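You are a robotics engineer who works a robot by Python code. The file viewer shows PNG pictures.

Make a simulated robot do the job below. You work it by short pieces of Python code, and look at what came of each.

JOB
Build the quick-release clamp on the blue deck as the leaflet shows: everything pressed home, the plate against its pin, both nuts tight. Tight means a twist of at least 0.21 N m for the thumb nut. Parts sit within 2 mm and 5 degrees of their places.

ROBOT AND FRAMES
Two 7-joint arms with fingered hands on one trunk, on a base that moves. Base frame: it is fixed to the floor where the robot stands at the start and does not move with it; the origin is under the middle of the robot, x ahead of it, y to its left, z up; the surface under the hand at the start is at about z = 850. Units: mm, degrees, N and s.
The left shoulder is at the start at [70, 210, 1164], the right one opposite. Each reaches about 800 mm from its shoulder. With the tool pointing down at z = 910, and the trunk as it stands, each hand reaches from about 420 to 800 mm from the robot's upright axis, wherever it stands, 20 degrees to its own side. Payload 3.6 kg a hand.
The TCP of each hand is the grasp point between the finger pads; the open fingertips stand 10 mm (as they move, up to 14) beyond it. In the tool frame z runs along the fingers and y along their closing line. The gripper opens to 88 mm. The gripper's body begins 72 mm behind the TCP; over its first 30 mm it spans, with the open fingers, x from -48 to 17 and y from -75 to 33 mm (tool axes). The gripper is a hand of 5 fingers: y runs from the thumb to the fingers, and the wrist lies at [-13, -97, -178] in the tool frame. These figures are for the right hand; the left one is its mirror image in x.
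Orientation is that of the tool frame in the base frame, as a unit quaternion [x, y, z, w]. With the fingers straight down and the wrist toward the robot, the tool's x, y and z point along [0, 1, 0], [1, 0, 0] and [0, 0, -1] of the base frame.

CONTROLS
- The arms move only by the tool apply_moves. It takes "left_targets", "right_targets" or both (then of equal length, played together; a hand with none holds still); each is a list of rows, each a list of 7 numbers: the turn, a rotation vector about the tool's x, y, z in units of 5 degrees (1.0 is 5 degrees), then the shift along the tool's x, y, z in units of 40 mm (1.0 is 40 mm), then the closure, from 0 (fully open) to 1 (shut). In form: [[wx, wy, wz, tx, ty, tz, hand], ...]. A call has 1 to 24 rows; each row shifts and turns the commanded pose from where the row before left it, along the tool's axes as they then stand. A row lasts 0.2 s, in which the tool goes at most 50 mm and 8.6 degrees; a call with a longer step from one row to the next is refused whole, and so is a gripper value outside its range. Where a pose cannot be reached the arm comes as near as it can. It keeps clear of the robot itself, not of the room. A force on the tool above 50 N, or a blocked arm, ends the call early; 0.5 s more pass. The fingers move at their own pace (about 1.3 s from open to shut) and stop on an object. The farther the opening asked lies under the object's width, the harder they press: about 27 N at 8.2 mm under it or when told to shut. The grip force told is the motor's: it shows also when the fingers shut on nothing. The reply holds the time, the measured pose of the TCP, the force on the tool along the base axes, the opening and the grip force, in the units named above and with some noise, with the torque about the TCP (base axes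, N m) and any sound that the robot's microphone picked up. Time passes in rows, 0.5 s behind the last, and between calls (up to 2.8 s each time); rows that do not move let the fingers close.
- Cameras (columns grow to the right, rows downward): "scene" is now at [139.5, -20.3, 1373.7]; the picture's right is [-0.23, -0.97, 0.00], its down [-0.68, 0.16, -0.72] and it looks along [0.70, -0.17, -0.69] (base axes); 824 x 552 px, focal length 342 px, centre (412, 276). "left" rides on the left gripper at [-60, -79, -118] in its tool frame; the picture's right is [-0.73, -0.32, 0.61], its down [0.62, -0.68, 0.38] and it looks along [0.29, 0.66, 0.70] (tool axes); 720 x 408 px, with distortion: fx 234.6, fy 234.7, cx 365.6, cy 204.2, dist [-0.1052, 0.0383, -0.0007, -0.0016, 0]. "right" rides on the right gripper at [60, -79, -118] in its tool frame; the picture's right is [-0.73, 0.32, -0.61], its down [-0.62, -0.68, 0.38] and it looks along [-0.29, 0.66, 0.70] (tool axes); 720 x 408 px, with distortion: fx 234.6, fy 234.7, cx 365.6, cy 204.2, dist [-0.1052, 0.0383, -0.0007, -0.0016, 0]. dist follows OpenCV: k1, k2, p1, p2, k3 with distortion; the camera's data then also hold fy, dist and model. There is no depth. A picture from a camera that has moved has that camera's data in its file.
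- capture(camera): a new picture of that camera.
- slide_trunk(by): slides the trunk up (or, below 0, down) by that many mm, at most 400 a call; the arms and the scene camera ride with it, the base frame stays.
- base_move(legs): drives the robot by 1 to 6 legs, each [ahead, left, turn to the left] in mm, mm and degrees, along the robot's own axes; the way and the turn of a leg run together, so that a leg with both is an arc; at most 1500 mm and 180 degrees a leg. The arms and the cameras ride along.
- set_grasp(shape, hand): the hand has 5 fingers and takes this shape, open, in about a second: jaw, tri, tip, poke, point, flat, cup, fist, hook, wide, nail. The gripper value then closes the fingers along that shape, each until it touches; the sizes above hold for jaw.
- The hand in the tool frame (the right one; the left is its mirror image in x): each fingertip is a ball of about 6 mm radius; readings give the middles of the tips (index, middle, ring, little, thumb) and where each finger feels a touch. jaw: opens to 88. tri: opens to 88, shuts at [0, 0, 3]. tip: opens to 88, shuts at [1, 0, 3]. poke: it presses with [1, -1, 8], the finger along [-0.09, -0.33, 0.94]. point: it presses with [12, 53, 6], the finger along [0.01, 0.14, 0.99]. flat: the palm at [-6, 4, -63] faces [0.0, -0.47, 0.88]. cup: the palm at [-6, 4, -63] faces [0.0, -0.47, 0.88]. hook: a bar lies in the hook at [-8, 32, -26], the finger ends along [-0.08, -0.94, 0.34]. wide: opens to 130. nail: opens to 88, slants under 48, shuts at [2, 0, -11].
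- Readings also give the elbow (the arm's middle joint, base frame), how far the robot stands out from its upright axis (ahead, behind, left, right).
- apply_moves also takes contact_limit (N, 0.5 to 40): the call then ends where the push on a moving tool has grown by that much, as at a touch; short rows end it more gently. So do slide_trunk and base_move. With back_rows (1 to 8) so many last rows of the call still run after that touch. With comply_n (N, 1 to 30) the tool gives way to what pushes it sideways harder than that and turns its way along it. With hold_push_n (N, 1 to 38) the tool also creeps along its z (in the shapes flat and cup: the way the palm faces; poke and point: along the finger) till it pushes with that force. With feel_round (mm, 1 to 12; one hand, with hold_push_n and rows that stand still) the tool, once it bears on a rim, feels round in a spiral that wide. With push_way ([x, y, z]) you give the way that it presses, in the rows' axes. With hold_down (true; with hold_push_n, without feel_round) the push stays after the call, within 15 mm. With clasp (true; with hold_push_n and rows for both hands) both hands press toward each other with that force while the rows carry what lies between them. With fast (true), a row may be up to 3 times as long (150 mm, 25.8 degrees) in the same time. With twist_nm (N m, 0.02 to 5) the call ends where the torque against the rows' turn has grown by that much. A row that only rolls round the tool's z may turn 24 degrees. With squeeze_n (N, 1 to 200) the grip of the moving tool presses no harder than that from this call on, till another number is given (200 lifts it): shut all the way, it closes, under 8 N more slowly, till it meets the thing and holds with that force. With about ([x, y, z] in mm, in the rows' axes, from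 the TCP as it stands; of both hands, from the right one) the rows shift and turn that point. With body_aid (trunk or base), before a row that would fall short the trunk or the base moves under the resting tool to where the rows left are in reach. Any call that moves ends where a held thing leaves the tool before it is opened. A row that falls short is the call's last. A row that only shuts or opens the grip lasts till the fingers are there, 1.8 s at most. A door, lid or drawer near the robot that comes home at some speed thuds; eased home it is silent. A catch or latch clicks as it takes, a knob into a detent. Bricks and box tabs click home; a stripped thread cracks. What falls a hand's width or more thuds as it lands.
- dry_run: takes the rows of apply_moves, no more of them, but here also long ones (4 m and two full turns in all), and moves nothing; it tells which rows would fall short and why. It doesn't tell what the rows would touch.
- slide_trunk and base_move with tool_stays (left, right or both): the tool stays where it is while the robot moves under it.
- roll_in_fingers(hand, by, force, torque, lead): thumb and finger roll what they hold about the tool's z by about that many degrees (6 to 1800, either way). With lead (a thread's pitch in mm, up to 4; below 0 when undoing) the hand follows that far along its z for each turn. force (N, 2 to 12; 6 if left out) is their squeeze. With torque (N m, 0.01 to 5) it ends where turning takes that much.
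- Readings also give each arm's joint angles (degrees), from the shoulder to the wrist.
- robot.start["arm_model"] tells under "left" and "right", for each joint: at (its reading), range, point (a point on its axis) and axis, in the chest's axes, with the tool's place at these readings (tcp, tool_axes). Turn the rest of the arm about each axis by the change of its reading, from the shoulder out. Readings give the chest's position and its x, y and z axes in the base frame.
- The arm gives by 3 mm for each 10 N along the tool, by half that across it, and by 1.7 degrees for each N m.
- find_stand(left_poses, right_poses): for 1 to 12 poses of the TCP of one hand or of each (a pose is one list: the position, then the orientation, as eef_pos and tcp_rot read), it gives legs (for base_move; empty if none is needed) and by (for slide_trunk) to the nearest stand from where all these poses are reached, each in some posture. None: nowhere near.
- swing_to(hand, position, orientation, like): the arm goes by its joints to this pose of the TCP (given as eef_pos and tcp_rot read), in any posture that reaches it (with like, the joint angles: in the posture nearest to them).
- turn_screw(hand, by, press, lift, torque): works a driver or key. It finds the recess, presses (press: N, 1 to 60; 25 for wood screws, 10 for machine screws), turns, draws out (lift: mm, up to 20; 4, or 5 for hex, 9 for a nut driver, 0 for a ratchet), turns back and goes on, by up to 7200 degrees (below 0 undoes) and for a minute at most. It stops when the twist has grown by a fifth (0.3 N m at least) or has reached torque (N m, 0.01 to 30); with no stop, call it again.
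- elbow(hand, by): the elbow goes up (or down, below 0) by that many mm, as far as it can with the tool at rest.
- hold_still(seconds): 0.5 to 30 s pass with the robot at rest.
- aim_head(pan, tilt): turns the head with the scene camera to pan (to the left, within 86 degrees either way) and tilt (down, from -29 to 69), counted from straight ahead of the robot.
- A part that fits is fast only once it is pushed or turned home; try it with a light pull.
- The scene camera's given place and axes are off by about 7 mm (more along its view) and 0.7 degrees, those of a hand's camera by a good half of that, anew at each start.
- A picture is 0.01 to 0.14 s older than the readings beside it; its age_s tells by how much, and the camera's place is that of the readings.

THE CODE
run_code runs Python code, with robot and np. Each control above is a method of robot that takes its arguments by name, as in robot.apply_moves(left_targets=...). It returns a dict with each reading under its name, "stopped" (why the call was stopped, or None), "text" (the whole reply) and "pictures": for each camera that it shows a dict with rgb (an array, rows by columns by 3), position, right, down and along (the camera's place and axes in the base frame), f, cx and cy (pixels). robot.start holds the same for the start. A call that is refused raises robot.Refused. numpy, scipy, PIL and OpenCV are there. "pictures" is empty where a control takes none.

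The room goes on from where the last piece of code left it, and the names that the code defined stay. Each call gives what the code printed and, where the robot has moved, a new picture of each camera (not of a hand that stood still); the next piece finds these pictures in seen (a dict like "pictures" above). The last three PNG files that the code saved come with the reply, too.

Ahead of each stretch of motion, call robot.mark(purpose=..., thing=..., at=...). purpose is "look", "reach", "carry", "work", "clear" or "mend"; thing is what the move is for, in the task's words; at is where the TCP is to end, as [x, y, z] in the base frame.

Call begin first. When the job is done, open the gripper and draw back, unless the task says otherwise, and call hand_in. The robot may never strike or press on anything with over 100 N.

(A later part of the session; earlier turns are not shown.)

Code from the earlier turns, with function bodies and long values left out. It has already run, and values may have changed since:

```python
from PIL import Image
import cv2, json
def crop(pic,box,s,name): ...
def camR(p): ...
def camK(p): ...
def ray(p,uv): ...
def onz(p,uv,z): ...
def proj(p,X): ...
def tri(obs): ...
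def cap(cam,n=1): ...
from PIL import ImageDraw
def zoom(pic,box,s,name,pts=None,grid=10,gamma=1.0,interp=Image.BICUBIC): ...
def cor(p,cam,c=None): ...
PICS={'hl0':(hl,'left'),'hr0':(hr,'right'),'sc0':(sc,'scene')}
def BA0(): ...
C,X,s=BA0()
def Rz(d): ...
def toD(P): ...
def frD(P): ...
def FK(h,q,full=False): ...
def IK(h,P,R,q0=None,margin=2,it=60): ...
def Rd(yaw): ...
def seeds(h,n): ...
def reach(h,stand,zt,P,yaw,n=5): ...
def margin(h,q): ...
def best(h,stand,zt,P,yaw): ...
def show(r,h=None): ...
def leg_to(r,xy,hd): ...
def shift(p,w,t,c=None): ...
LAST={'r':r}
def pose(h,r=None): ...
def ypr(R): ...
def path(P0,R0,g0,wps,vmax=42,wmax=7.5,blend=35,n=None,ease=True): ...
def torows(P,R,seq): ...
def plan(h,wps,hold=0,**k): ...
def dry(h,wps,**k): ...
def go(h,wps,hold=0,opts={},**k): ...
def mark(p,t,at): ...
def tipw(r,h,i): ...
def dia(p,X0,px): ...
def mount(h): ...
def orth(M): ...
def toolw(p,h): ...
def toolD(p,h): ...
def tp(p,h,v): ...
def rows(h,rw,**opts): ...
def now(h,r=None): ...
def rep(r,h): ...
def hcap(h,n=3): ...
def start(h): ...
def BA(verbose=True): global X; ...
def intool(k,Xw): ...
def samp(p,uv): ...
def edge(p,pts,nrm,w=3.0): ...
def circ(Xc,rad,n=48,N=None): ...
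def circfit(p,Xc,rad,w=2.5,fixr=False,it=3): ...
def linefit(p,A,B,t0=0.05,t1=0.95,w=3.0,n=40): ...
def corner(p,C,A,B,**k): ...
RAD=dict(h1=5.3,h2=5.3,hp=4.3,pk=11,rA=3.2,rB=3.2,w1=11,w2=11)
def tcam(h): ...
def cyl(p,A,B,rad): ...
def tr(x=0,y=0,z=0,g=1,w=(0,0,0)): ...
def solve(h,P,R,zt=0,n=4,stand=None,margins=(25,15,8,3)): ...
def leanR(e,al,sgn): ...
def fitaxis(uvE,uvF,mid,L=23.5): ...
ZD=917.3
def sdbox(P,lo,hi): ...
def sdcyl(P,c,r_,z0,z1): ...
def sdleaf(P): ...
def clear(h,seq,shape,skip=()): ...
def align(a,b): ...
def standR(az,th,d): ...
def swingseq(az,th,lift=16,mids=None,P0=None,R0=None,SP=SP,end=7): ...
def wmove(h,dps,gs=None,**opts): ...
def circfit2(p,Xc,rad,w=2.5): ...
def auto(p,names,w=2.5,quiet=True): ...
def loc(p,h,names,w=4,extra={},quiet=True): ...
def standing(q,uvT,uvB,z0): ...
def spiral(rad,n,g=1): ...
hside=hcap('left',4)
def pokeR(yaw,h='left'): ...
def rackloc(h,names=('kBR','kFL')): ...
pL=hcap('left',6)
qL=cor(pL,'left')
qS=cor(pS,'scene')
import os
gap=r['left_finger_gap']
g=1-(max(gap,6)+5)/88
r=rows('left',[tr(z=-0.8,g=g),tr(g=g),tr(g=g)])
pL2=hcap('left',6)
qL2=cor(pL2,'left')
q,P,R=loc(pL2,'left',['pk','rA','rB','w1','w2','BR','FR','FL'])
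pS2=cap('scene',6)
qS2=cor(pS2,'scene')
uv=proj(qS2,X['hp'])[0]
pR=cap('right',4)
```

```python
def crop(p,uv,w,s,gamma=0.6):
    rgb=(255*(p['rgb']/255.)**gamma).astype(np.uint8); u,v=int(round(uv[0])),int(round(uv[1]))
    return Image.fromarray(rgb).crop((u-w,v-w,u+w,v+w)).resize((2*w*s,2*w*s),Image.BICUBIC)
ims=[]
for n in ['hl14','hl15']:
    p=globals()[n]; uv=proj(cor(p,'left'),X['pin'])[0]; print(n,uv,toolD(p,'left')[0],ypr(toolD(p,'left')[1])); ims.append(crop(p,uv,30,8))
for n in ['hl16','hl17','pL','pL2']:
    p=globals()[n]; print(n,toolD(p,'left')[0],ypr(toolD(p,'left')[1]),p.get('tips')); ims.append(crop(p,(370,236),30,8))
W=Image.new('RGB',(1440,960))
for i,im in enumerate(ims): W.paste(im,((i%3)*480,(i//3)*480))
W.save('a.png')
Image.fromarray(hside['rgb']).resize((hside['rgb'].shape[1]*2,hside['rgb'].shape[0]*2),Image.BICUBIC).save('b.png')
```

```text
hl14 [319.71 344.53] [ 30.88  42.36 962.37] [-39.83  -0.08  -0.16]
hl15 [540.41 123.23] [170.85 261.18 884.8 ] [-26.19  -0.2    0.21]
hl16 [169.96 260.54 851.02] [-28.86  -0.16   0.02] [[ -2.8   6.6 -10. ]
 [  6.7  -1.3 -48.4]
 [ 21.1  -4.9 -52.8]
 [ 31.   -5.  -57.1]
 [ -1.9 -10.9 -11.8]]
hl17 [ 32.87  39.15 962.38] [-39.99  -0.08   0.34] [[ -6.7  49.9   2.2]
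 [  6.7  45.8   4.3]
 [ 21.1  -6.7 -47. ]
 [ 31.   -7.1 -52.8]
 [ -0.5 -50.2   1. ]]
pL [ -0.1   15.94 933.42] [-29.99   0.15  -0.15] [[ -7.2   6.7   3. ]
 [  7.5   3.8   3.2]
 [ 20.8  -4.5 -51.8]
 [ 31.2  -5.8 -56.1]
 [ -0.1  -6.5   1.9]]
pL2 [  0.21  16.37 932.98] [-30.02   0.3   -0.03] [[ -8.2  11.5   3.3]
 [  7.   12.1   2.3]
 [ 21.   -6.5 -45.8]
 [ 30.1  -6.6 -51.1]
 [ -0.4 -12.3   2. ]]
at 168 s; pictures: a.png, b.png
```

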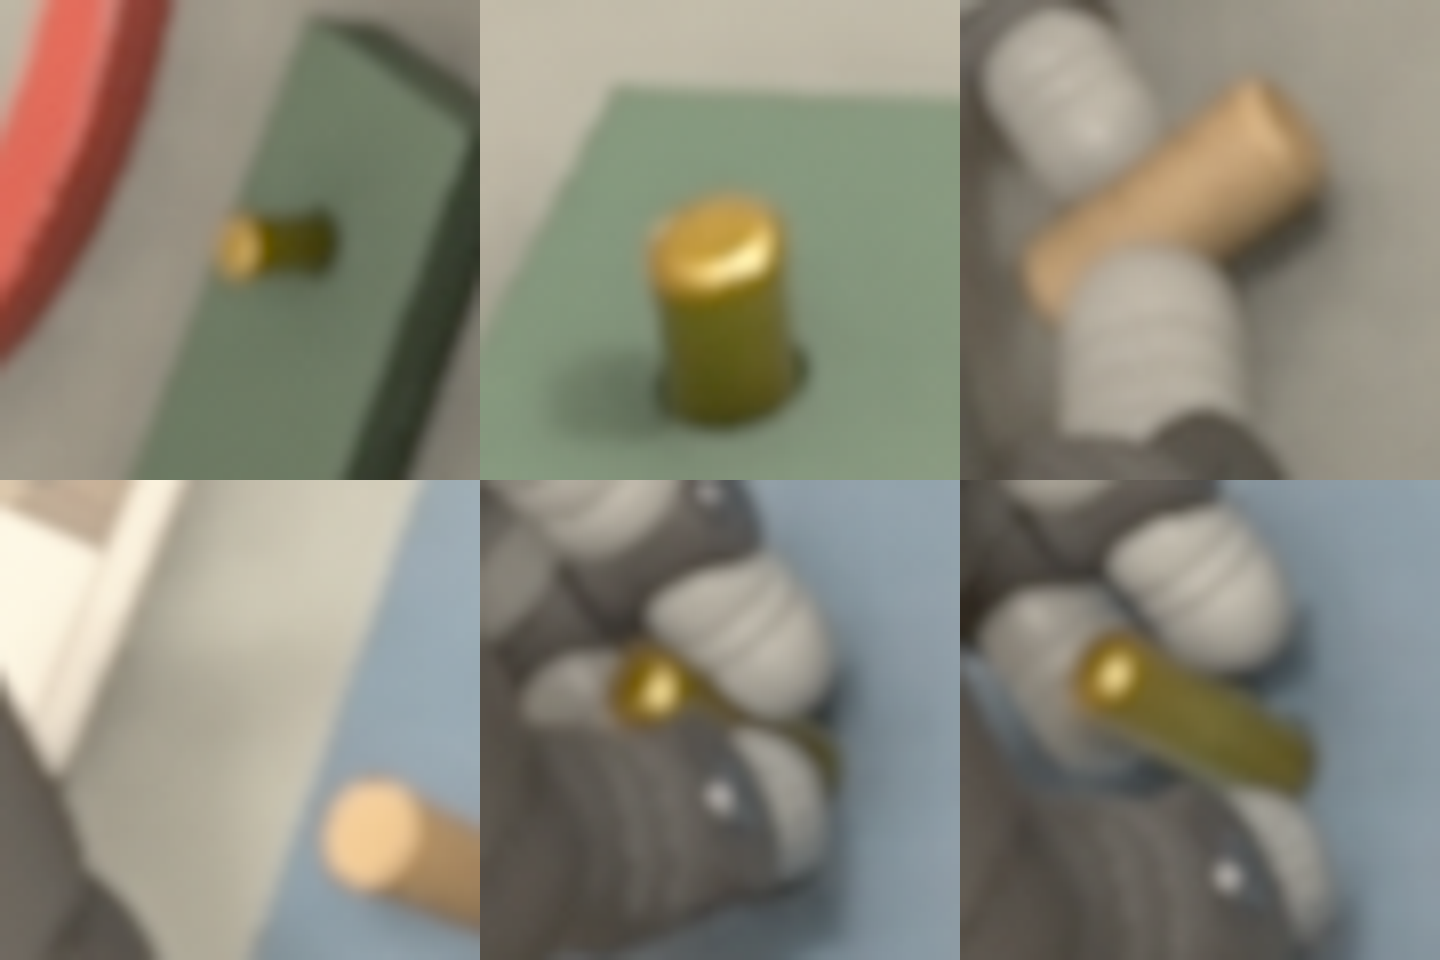

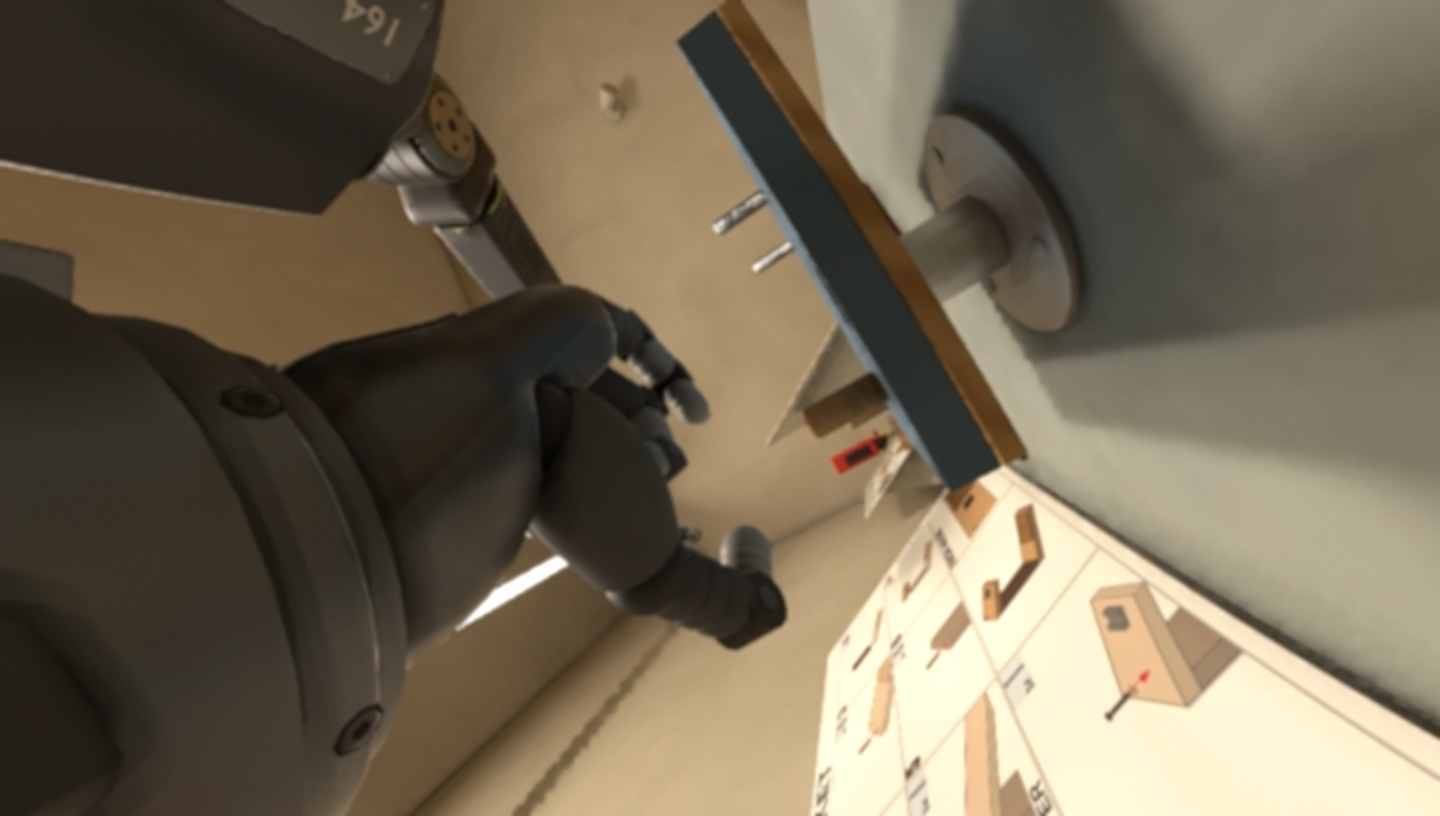

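```python
mark('work','brass pin',[-1.8,15.7,933])
r=rows('left',[tr(x=-0.7,y=-0.9,g=g),tr(x=-0.7,y=-0.9,g=g)])
pL3=hcap('left',6)
q3,P,R=loc(pL3,'left',['pk','rA','rB','w1','w2','BR','FR','FL'])
print(P,ypr(R),pL3['tips'])
zoom(q3,(335,200,415,270),13,'a.png',gamma=0.6,pts=cyl(q3,X['hp']+[0,0,-.3],X['hp']+[0,0,21.7],3.9))
```

```text
[left] t=168.7 P [ -2.17  15.15 934.26] ypr [-30.01   0.21  -0.05] (± [ 0.6  -0.45  0.44] ) F [ 0.28  0.11 -0.2 ] T [-0.01 -0.01  0.02] gap 12.0 gf 0.1 q [ 100   38 -112  136   45  -72   93] tips [-8.2, 11.5, 3.3] [-0.4, -12.3, 2.0]
   left joints allow a turn about the tool's z of : [50.0, -120.0]
loc ['pk', 'rA', 'rB', 'w1', 'w2', 'BR', 'FR', 'FL'] shift [ 0.49  0.04 -1.1 ] res 0.13
[ -1.63  15.17 933.2 ] [-30.04   0.18  -0.1 ] [[ -8.2  11.5   3.3]
 [  6.9  11.    3.4]
 [ 21.   -6.5 -45.8]
 [ 30.1  -6.6 -51.1]
 [ -0.4 -12.3   2. ]]
at 169 s; pictures: scene, a.png
```

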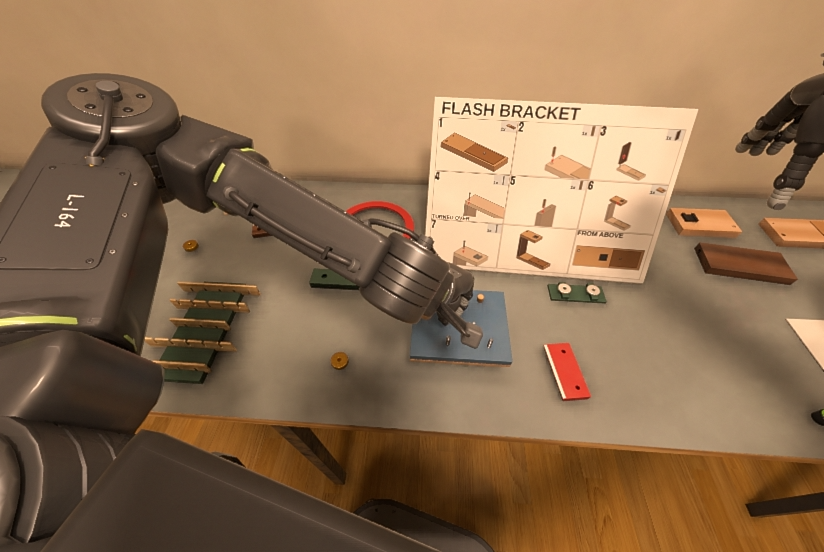

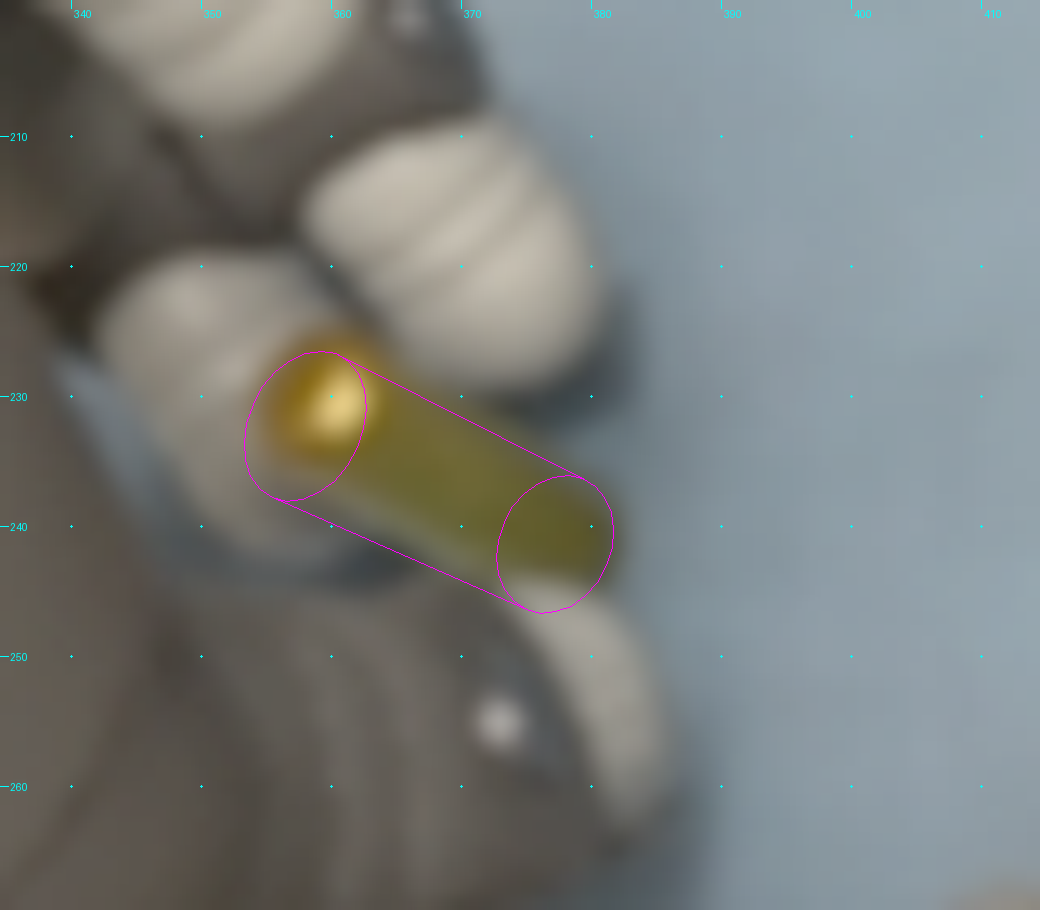

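```python
r=rows('left',[tr(x=0.0,y=-0.65,g=g),tr(x=0,y=-0.65,g=g)])
pL4=hcap('left',6)
q4,P,R=loc(pL4,'left',['pk','rA','rB','w1','w2','BR','FR','FL'])
print(P,ypr(R),pL4['tips'])
zoom(q4,(335,200,415,270),13,'a.png',gamma=0.6,pts=cyl(q4,X['hp']+[0,0,-.3],X['hp']+[0,0,18.7],3.9))
```

```text
[left] t=169.6 P [ -2.63  16.06 933.82] ypr [-30.04   0.23  -0.09] (± [ 0.14 -0.12  0.48] ) F [ 0.09 -0.5  -0.7 ] T [-0.    0.05  0.  ] gap 12.0 gf 0.1 q [ 100   39 -112  137   45  -72   94] tips [-8.2, 11.5, 3.3] [-0.4, -12.3, 2.0]
   left joints allow a turn about the tool's z of : [50.0, -120.0]
skip w2 0.30624826092008955 11.722012341662515
skip w2 0.3033406334130027 11.72727494023077
loc ['pk', 'rA', 'rB', 'w1', 'BR', 'FR', 'FL'] shift [-0.45  0.21 -0.39] res 0.19
[ -3.07  16.26 933.44] [-30.06   0.24  -0.11] [[ -8.2  11.5   3.3]
 [  6.9  11.    3.4]
 [ 21.   -6.5 -45.8]
 [ 30.1  -6.6 -51.1]
 [ -0.4 -12.3   2. ]]
at 170 s; pictures: scene, a.png
```

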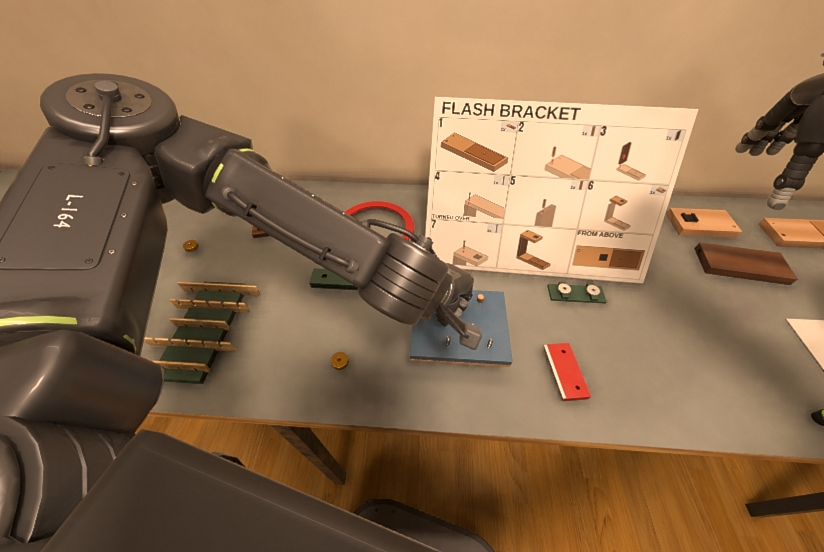

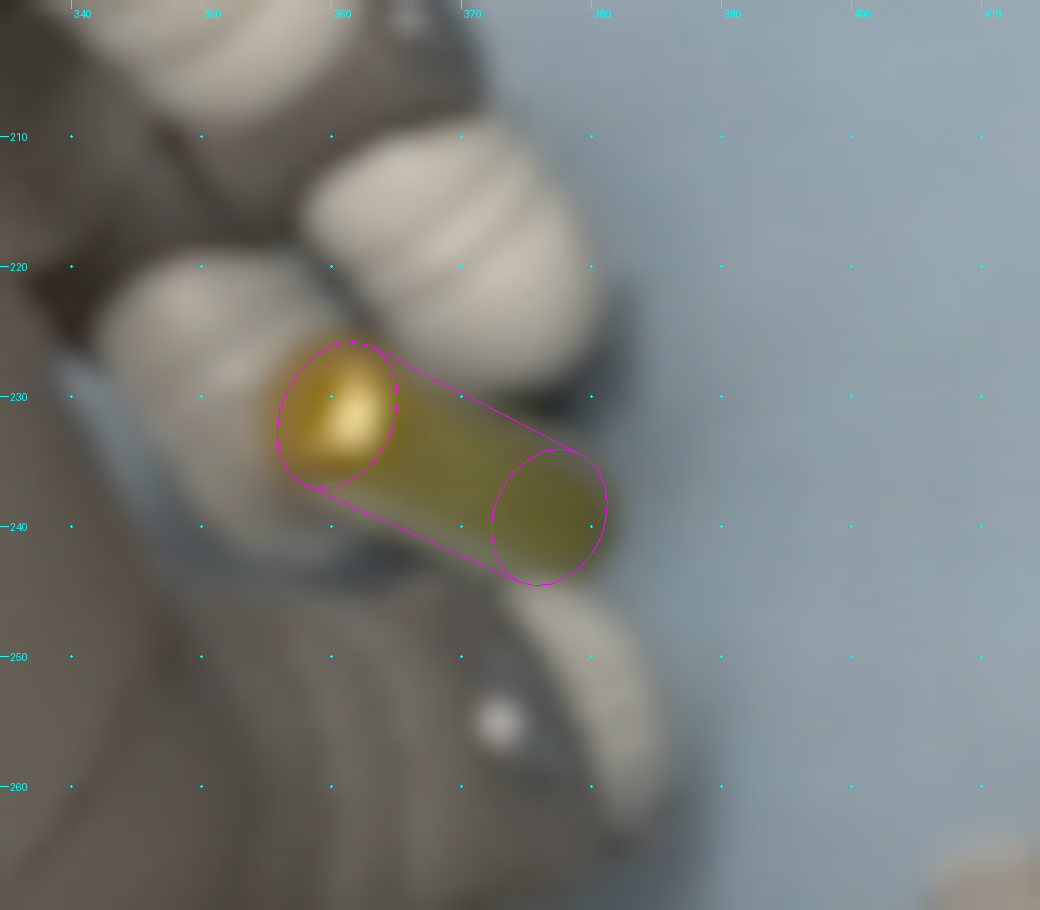

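```python
def pinlook(name,hh=19):
    p=hcap('left',6); q,P,R=loc(p,'left',['pk','rA','rB','w1','w2','BR','FR','FL']); print(P,ypr(R))
    zoom(q,(335,200,415,270),11,name,gamma=0.6,pts=cyl(q,X['hp']+[0,0,-.3],X['hp']+[0,0,hh-.3],3.9)); return q
r=rows('left',[tr(x=-0.4,y=-0.45,g=g),tr(g=g)])
q5=pinlook('a.png')
```

```text
[left] t=170.1 P [ -2.64  15.64 933.56] ypr [-30.04   0.24  -0.08] (± [ 0.11 -0.15  0.54] ) F [0.5  0.09 0.2 ] T [ 0.   -0.01  0.01] gap 12.0 gf 0.0 q [ 100   39 -112  137   45  -72   94] tips [-8.2, 11.5, 3.3] [-0.4, -12.3, 2.0]
   left joints allow a turn about the tool's z of : [50.0, -120.0]
loc ['pk', 'rA', 'rB', 'w1', 'w2', 'BR', 'FR', 'FL'] shift [-0.47  0.24 -0.34] res 0.19
[ -3.06  15.83 933.25] [-30.06   0.24  -0.12]
at 170 s; pictures: scene, a.png
```

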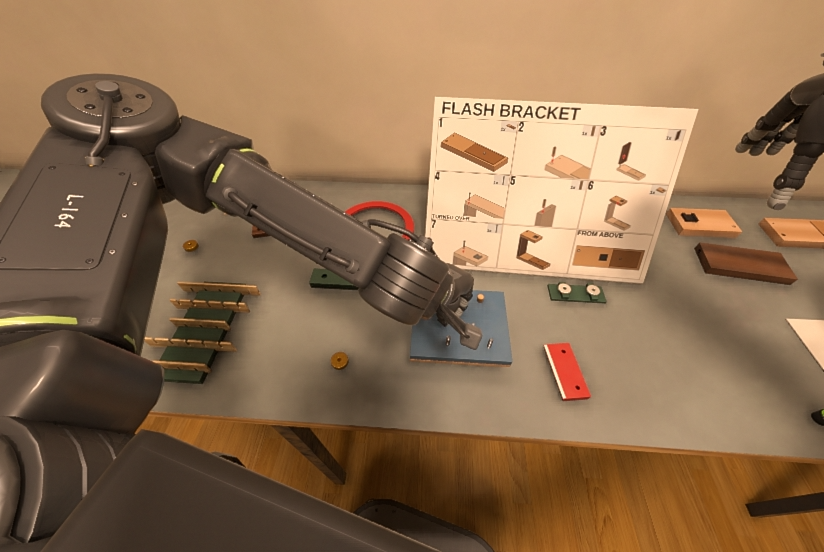

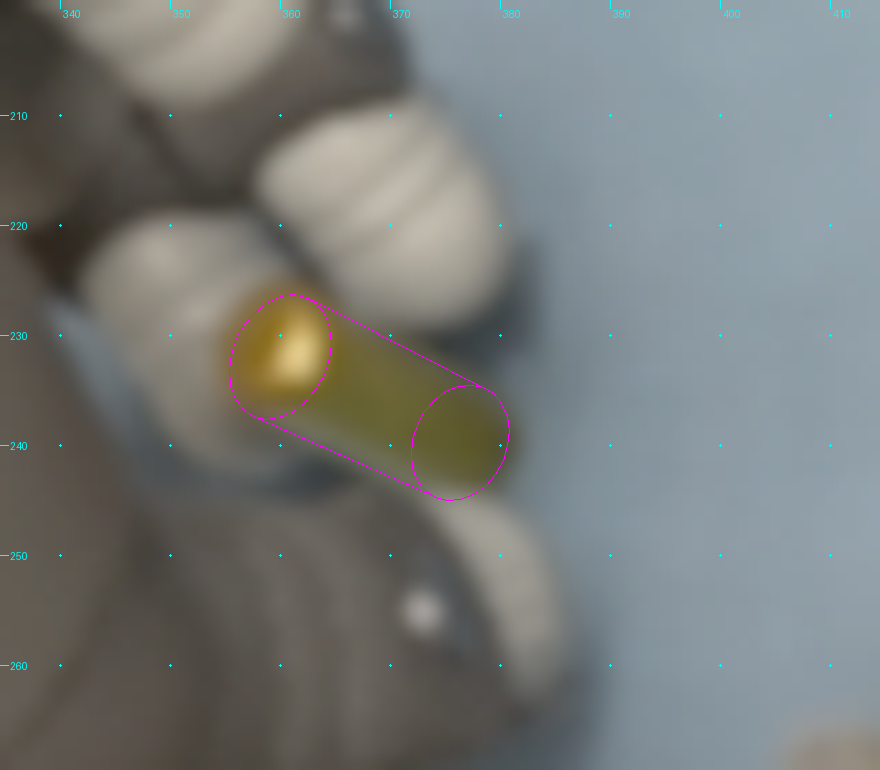

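```python
r=rows('left',[tr(x=-0.3,y=-1.0,g=g),tr(g=g)])
q6=pinlook('a.png')
```

```text
[left] t=170.7 P [ -4.45  16.67 932.6 ] ypr [-30.07   0.19  -0.1 ] (± [-0.64 -0.69  0.2 ] ) F [ 0.41 -0.48 -0.6 ] T [0.01 0.01 0.01] gap 12.0 gf 0.0 q [ 101   38 -114  137   45  -71   95] tips [-8.2, 11.5, 3.3] [-0.4, -12.3, 2.0]
   left joints allow a turn about the tool's z of : [50.0, -120.0]
loc ['pk', 'rA', 'rB', 'w1', 'w2', 'BR', 'FR', 'FL'] shift [ 0.1  -0.5   0.23] res 0.15
[ -4.31  16.01 932.85] [-30.06   0.17  -0.14]
at 171 s; pictures: scene, a.png
```

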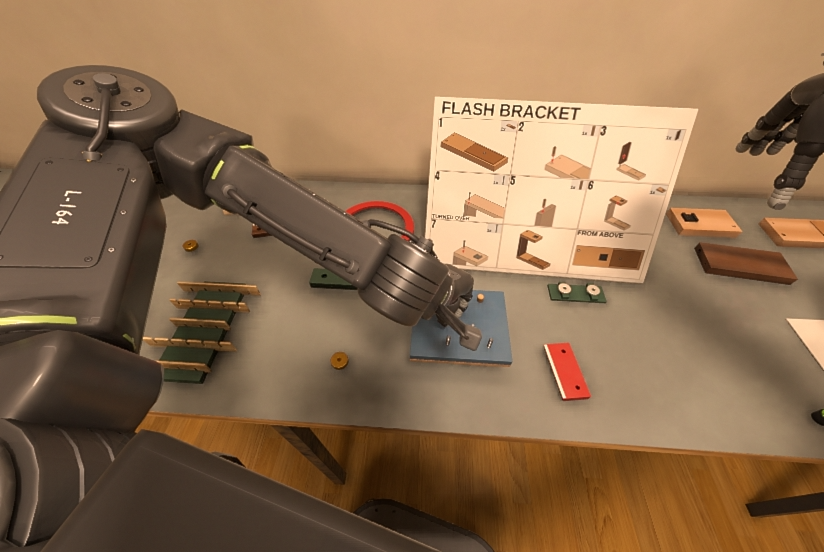

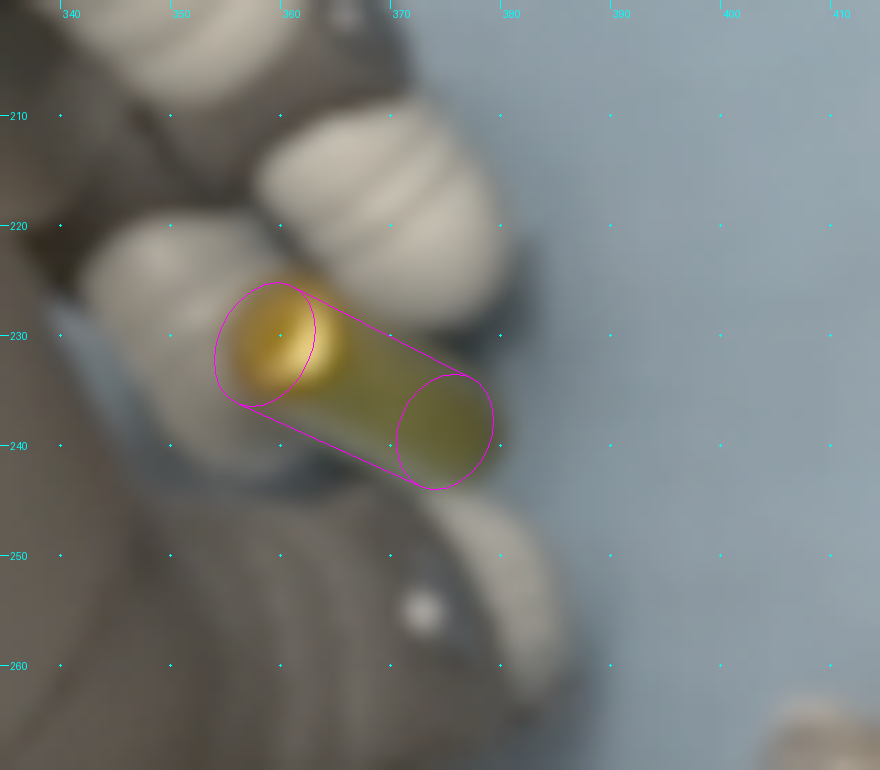

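```python
r=rows('left',[tr(x=0.7,y=1.5,g=g),tr(x=0.7,y=1.5,g=g)])
q7=pinlook('a.png')
```

```text
[left] t=171.8 P [ -1.02  16.03 932.77] ypr [-30.01   0.22  -0.03] (± [-0.86 -0.27  0.23] ) F [ 0.59 -0.41  0.  ] T [-0.01  0.02  0.  ] gap 12.0 gf 0.1 q [ 101   38 -114  136   45  -71   94] tips [-8.2, 11.5, 3.3] [-0.4, -12.3, 2.0]
   left joints allow a turn about the tool's z of : [50.0, -120.0]
loc ['pk', 'rA', 'rB', 'w1', 'w2', 'BR', 'FR', 'FL'] shift [-0.54 -0.03  0.23] res 0.13
[ -1.55  15.86 933.  ] [-30.05   0.21  -0.06]
at 172 s; pictures: scene, a.png
```

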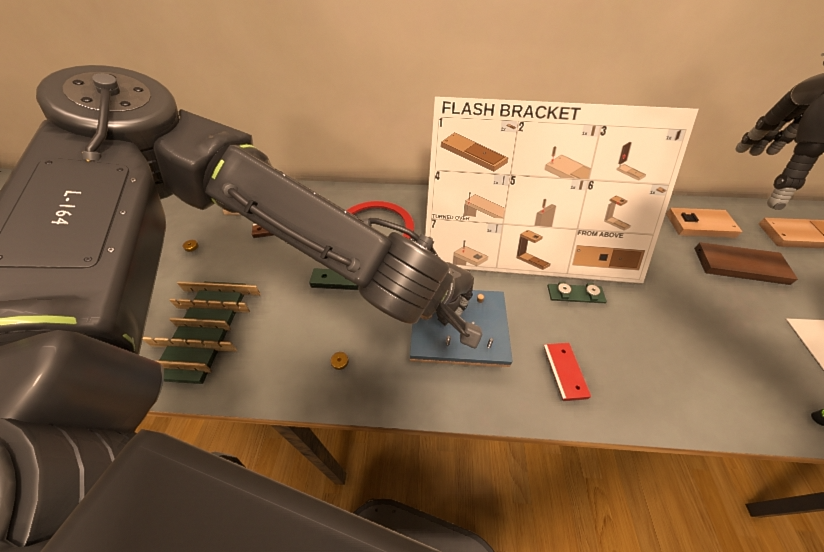

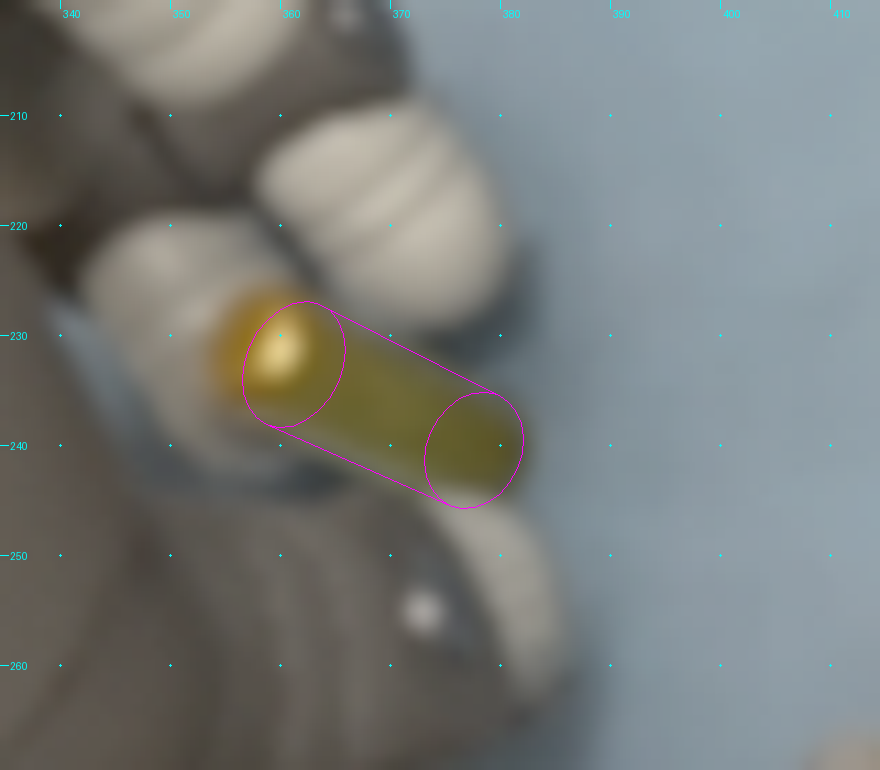

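```python
P=np.array([-1.55,15.86,933.0]); R=Rd(-30)
T=np.array([-0.2,15.55,934.3]); d=R.T@(T-P); print(d)
mark('mend','brass pin',T)
r=rows('left',[tr(*d,g=g),tr(g=1)],squeeze_n=3.5)
q8=pinlook('a.png',22)
print(LAST['r']['left_fingertips'])
```

```text
[ 0.41  1.32 -1.3 ]
[left] t=173.4 P [ -0.14  15.15 935.01] ypr [-30.01   0.23  -0.03] (± [ 0.19 -0.45  0.19] ) F [0.65 0.26 0.1 ] T [ 0.01 -0.02  0.01] gap 0.0 gf 3.3 q [ 101   38 -113  136   45  -71   94] tips [-8.4, 6.0, 4.1] [0.0, -7.6, 1.6]
   left_touch : [[-3.5, 3.5, 4.0], [3.3, 2.6, 2.9], None, None, [-0.5, -1.6, 2.0]]
   left joints allow a turn about the tool's z of : [50.0, -120.0]
loc ['pk', 'rA', 'rB', 'w1', 'w2', 'BR', 'FR', 'FL'] shift [-0.14  0.06 -0.68] res 0.20
[ -0.25  15.09 934.35] [-30.04   0.22  -0.07]
[[-8.4, 6.0, 4.1], [7.0, 3.5, 2.7], [21.1, -5.9, -49.8], [30.5, -6.5, -54.9], [0.0, -7.6, 1.6]]
at 173 s; pictures: scene, left, a.png
```

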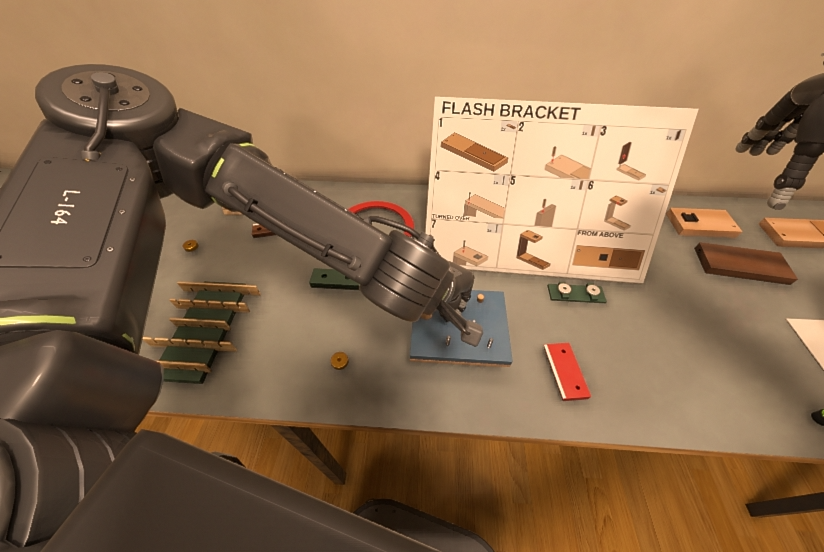

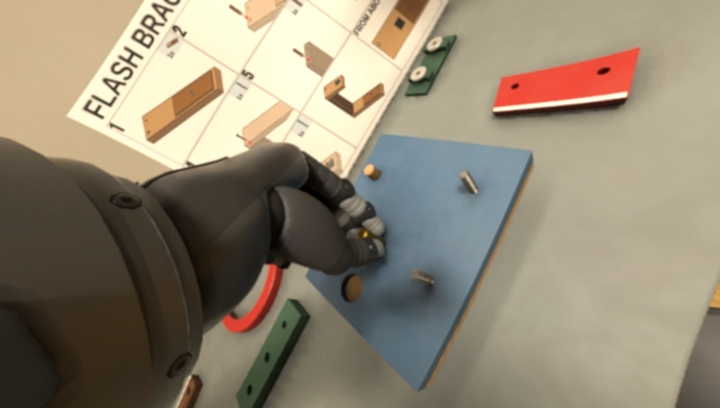

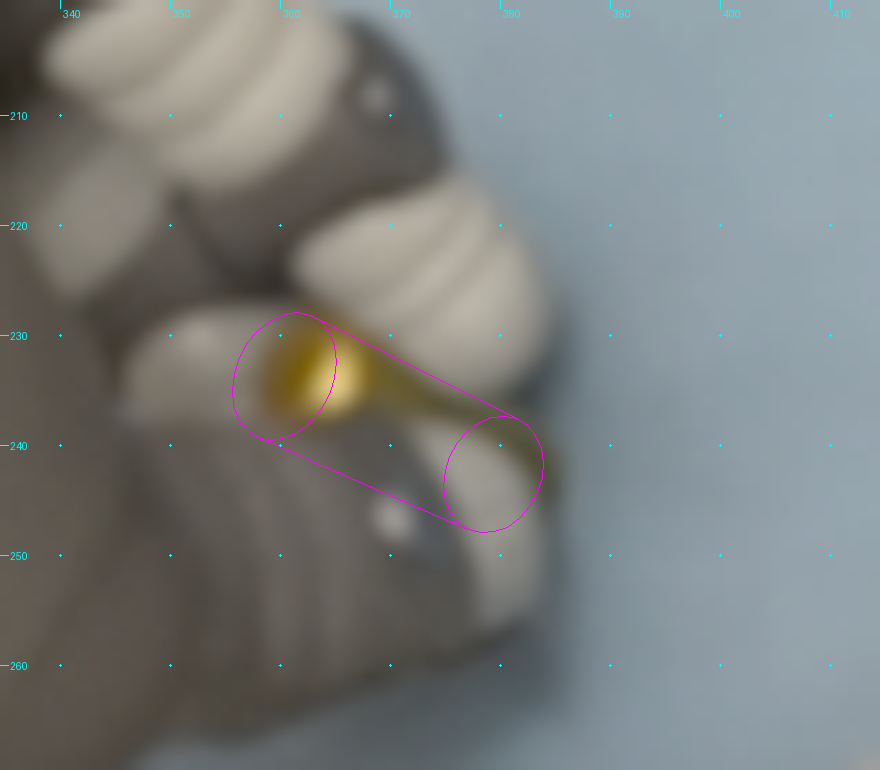

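```python
R=Rd(-30)
d1=R.T@np.array([0,0,1.6]); d2=R.T@np.array([1.5,0.25,0])
r=rows('left',[tr(*d1),tr(*d2)])
q9=pinlook('a.png',23.6)
print(LAST['r']['left_fingertips'])
```

```text
[left] t=174.3 P [  0.38  15.87 936.81] ypr [-29.99   0.23  -0.03] (± [-0.52  0.37  0.49] ) F [ 1.19  0.8  -0.8 ] T [-0.01  0.01 -0.01] gap 0.0 gf 3.6 q [ 102   38 -113  136   46  -70   94] tips [-8.4, 6.0, 4.1] [0.0, -7.6, 1.6]
   left_touch : [[-4.4, 3.1, 3.7], [2.9, 2.3, 4.1], None, None, [-0.6, -2.3, 2.8]]
   left joints allow a turn about the tool's z of : [50.0, -120.0]
loc ['pk', 'rA', 'rB', 'w1', 'w2', 'BR', 'FR', 'FL'] shift [ 0.98  0.03 -0.54] res 0.18
[  1.39  15.76 936.27] [-30.04   0.23  -0.05]
[[-8.4, 6.0, 4.1], [7.9, 2.9, 4.0], [21.1, -5.1, -52.2], [30.7, -5.8, -55.9], [0.0, -7.6, 1.6]]
at 174 s; pictures: scene, a.png
```

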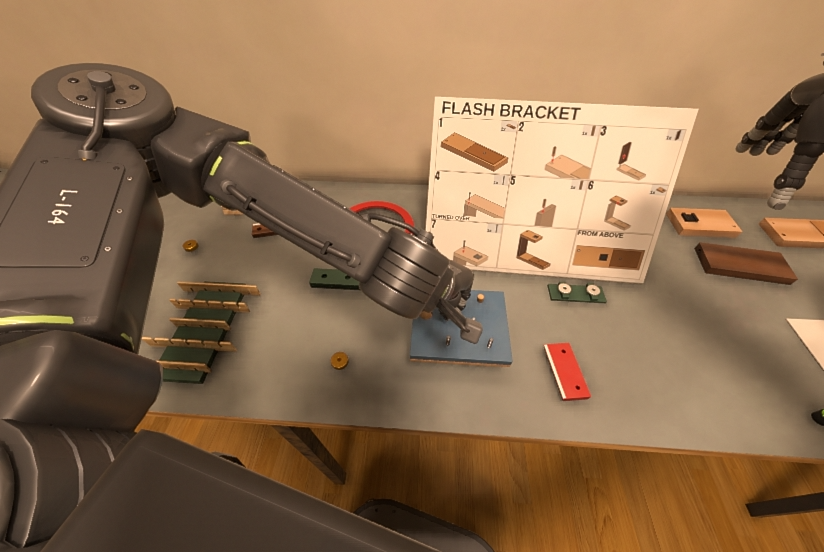

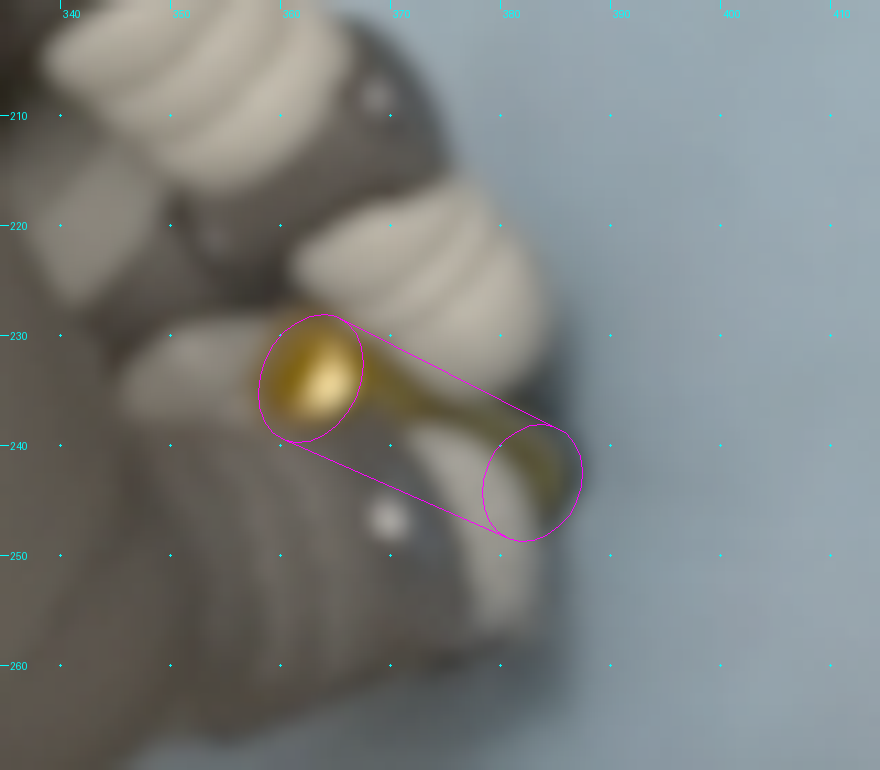

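```python
mark('carry','brass pin',[1.4,15.8,931.5])
r=rows('left',[tr(z=1.2)]*3+[tr(z=0.9),tr(),tr()])
q10=pinlook('a.png',19)
print(LAST['r']['left_fingertips'])
```

```text
[left] t=175.9 P [  1.41  15.75 932.71] ypr [-29.97   0.18  -0.16] (± [ 0.33 -0.69  0.99] ) F [-0.78  0.33  2.4 ] T [ 0.01  0.02 -0.01] gap 0.6 gf 3.4 q [ 101   38 -114  136   45  -70   94] tips [-8.0, 5.3, 3.8] [0.0, -7.6, 1.6]
   left_mean force : [0.65, 0.07, 2.7]
   left_touch : [[-4.0, 4.1, 3.0], [3.1, 2.1, 3.0], None, None, [-0.1, -1.5, 1.6]]
   right_mean force : [0.16, -0.19, 0.06]
   left joints allow a turn about the tool's z of : [50.0, -120.0]
loc ['pk', 'rA', 'rB', 'w1', 'w2', 'BR', 'FR', 'FL'] shift [-0.07 -0.11 -0.31] res 0.21
[  1.4   15.59 932.45] [-30.03   0.18  -0.18]
[[-8.0, 5.3, 3.8], [8.4, 3.3, 2.4], [21.1, -5.1, -52.2], [30.7, -5.8, -55.9], [0.0, -7.6, 1.6]]
at 176 s; pictures: scene, left, a.png
```

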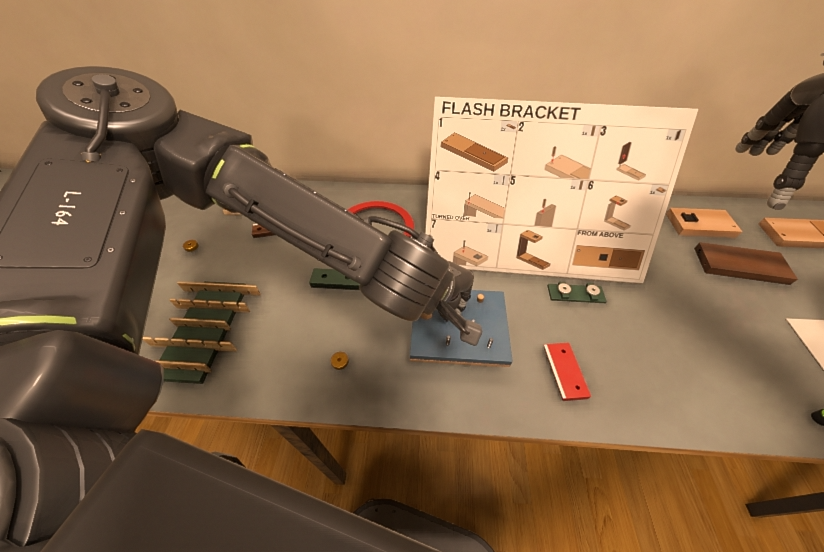

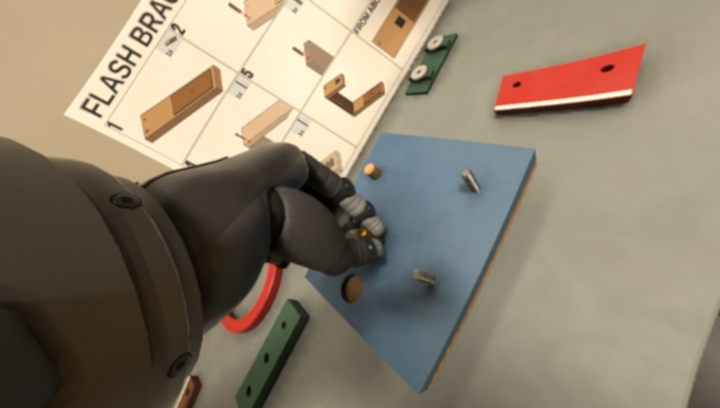

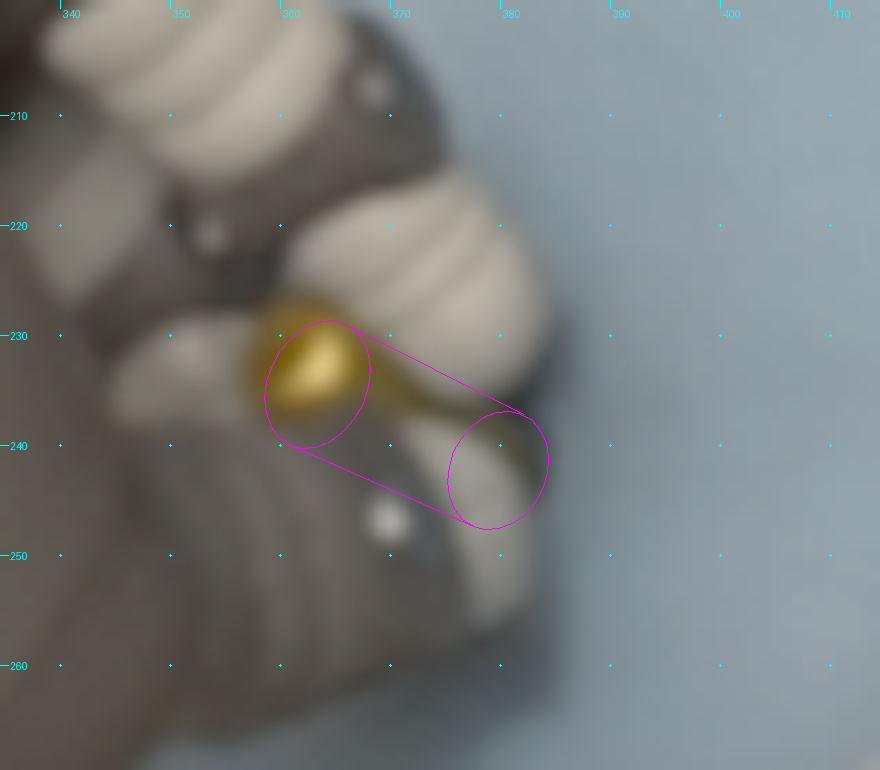

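```python
def yel(p,box=(348,218,396,258),s=12,extra=None):
    a=p['rgb'].astype(float); y=(a[...,0]+a[...,1])/2-a[...,2]; y=y/(a.mean(2)+8)
    im=np.clip((y+0.5)/1.6,0,1)
    im=cv2.applyColorMap((im*255).astype(np.uint8),cv2.COLORMAP_TURBO)[...,::-1]
    I=Image.fromarray(np.ascontiguousarray(im)).crop(box); I=I.resize((I.width*s,I.height*s),Image.BICUBIC); d=ImageDraw.Draw(I)
    for c in cyl(p,X['hp']+[0,0,-.3],X['hp']+[0,0,18.7],3.9):
        d.line([((u-box[0]+.5)*s,(v-box[1]+.5)*s) for u,v in c],fill=(255,255,255))
    return I
W=Image.new('RGB',(576*3,480*2))
qq=loc(pL,'left',['pk','rA','rB','w1','w2','BR','FR','FL'])[0]
for i,p in enumerate([qq,q4,q6,q8,q9,q10]): W.paste(yel(p),((i%3)*576,(i//3)*480))
W.save('a.png')
zoom(q10,(345,215,400,260),18,'b.png',gamma=0.5)
print(RAD)
```

```text
loc ['pk', 'rA', 'rB', 'w1', 'w2', 'BR', 'FR', 'FL'] shift [ 0.79 -0.09 -0.43] res 0.27
{'h1': 5.1, 'h2': 5.1, 'hp': 4.2, 'pk': 10.5, 'rA': 3.2, 'rB': 3.2, 'w1': 11, 'w2': 11}
at 176 s; pictures: a.png, b.png
```

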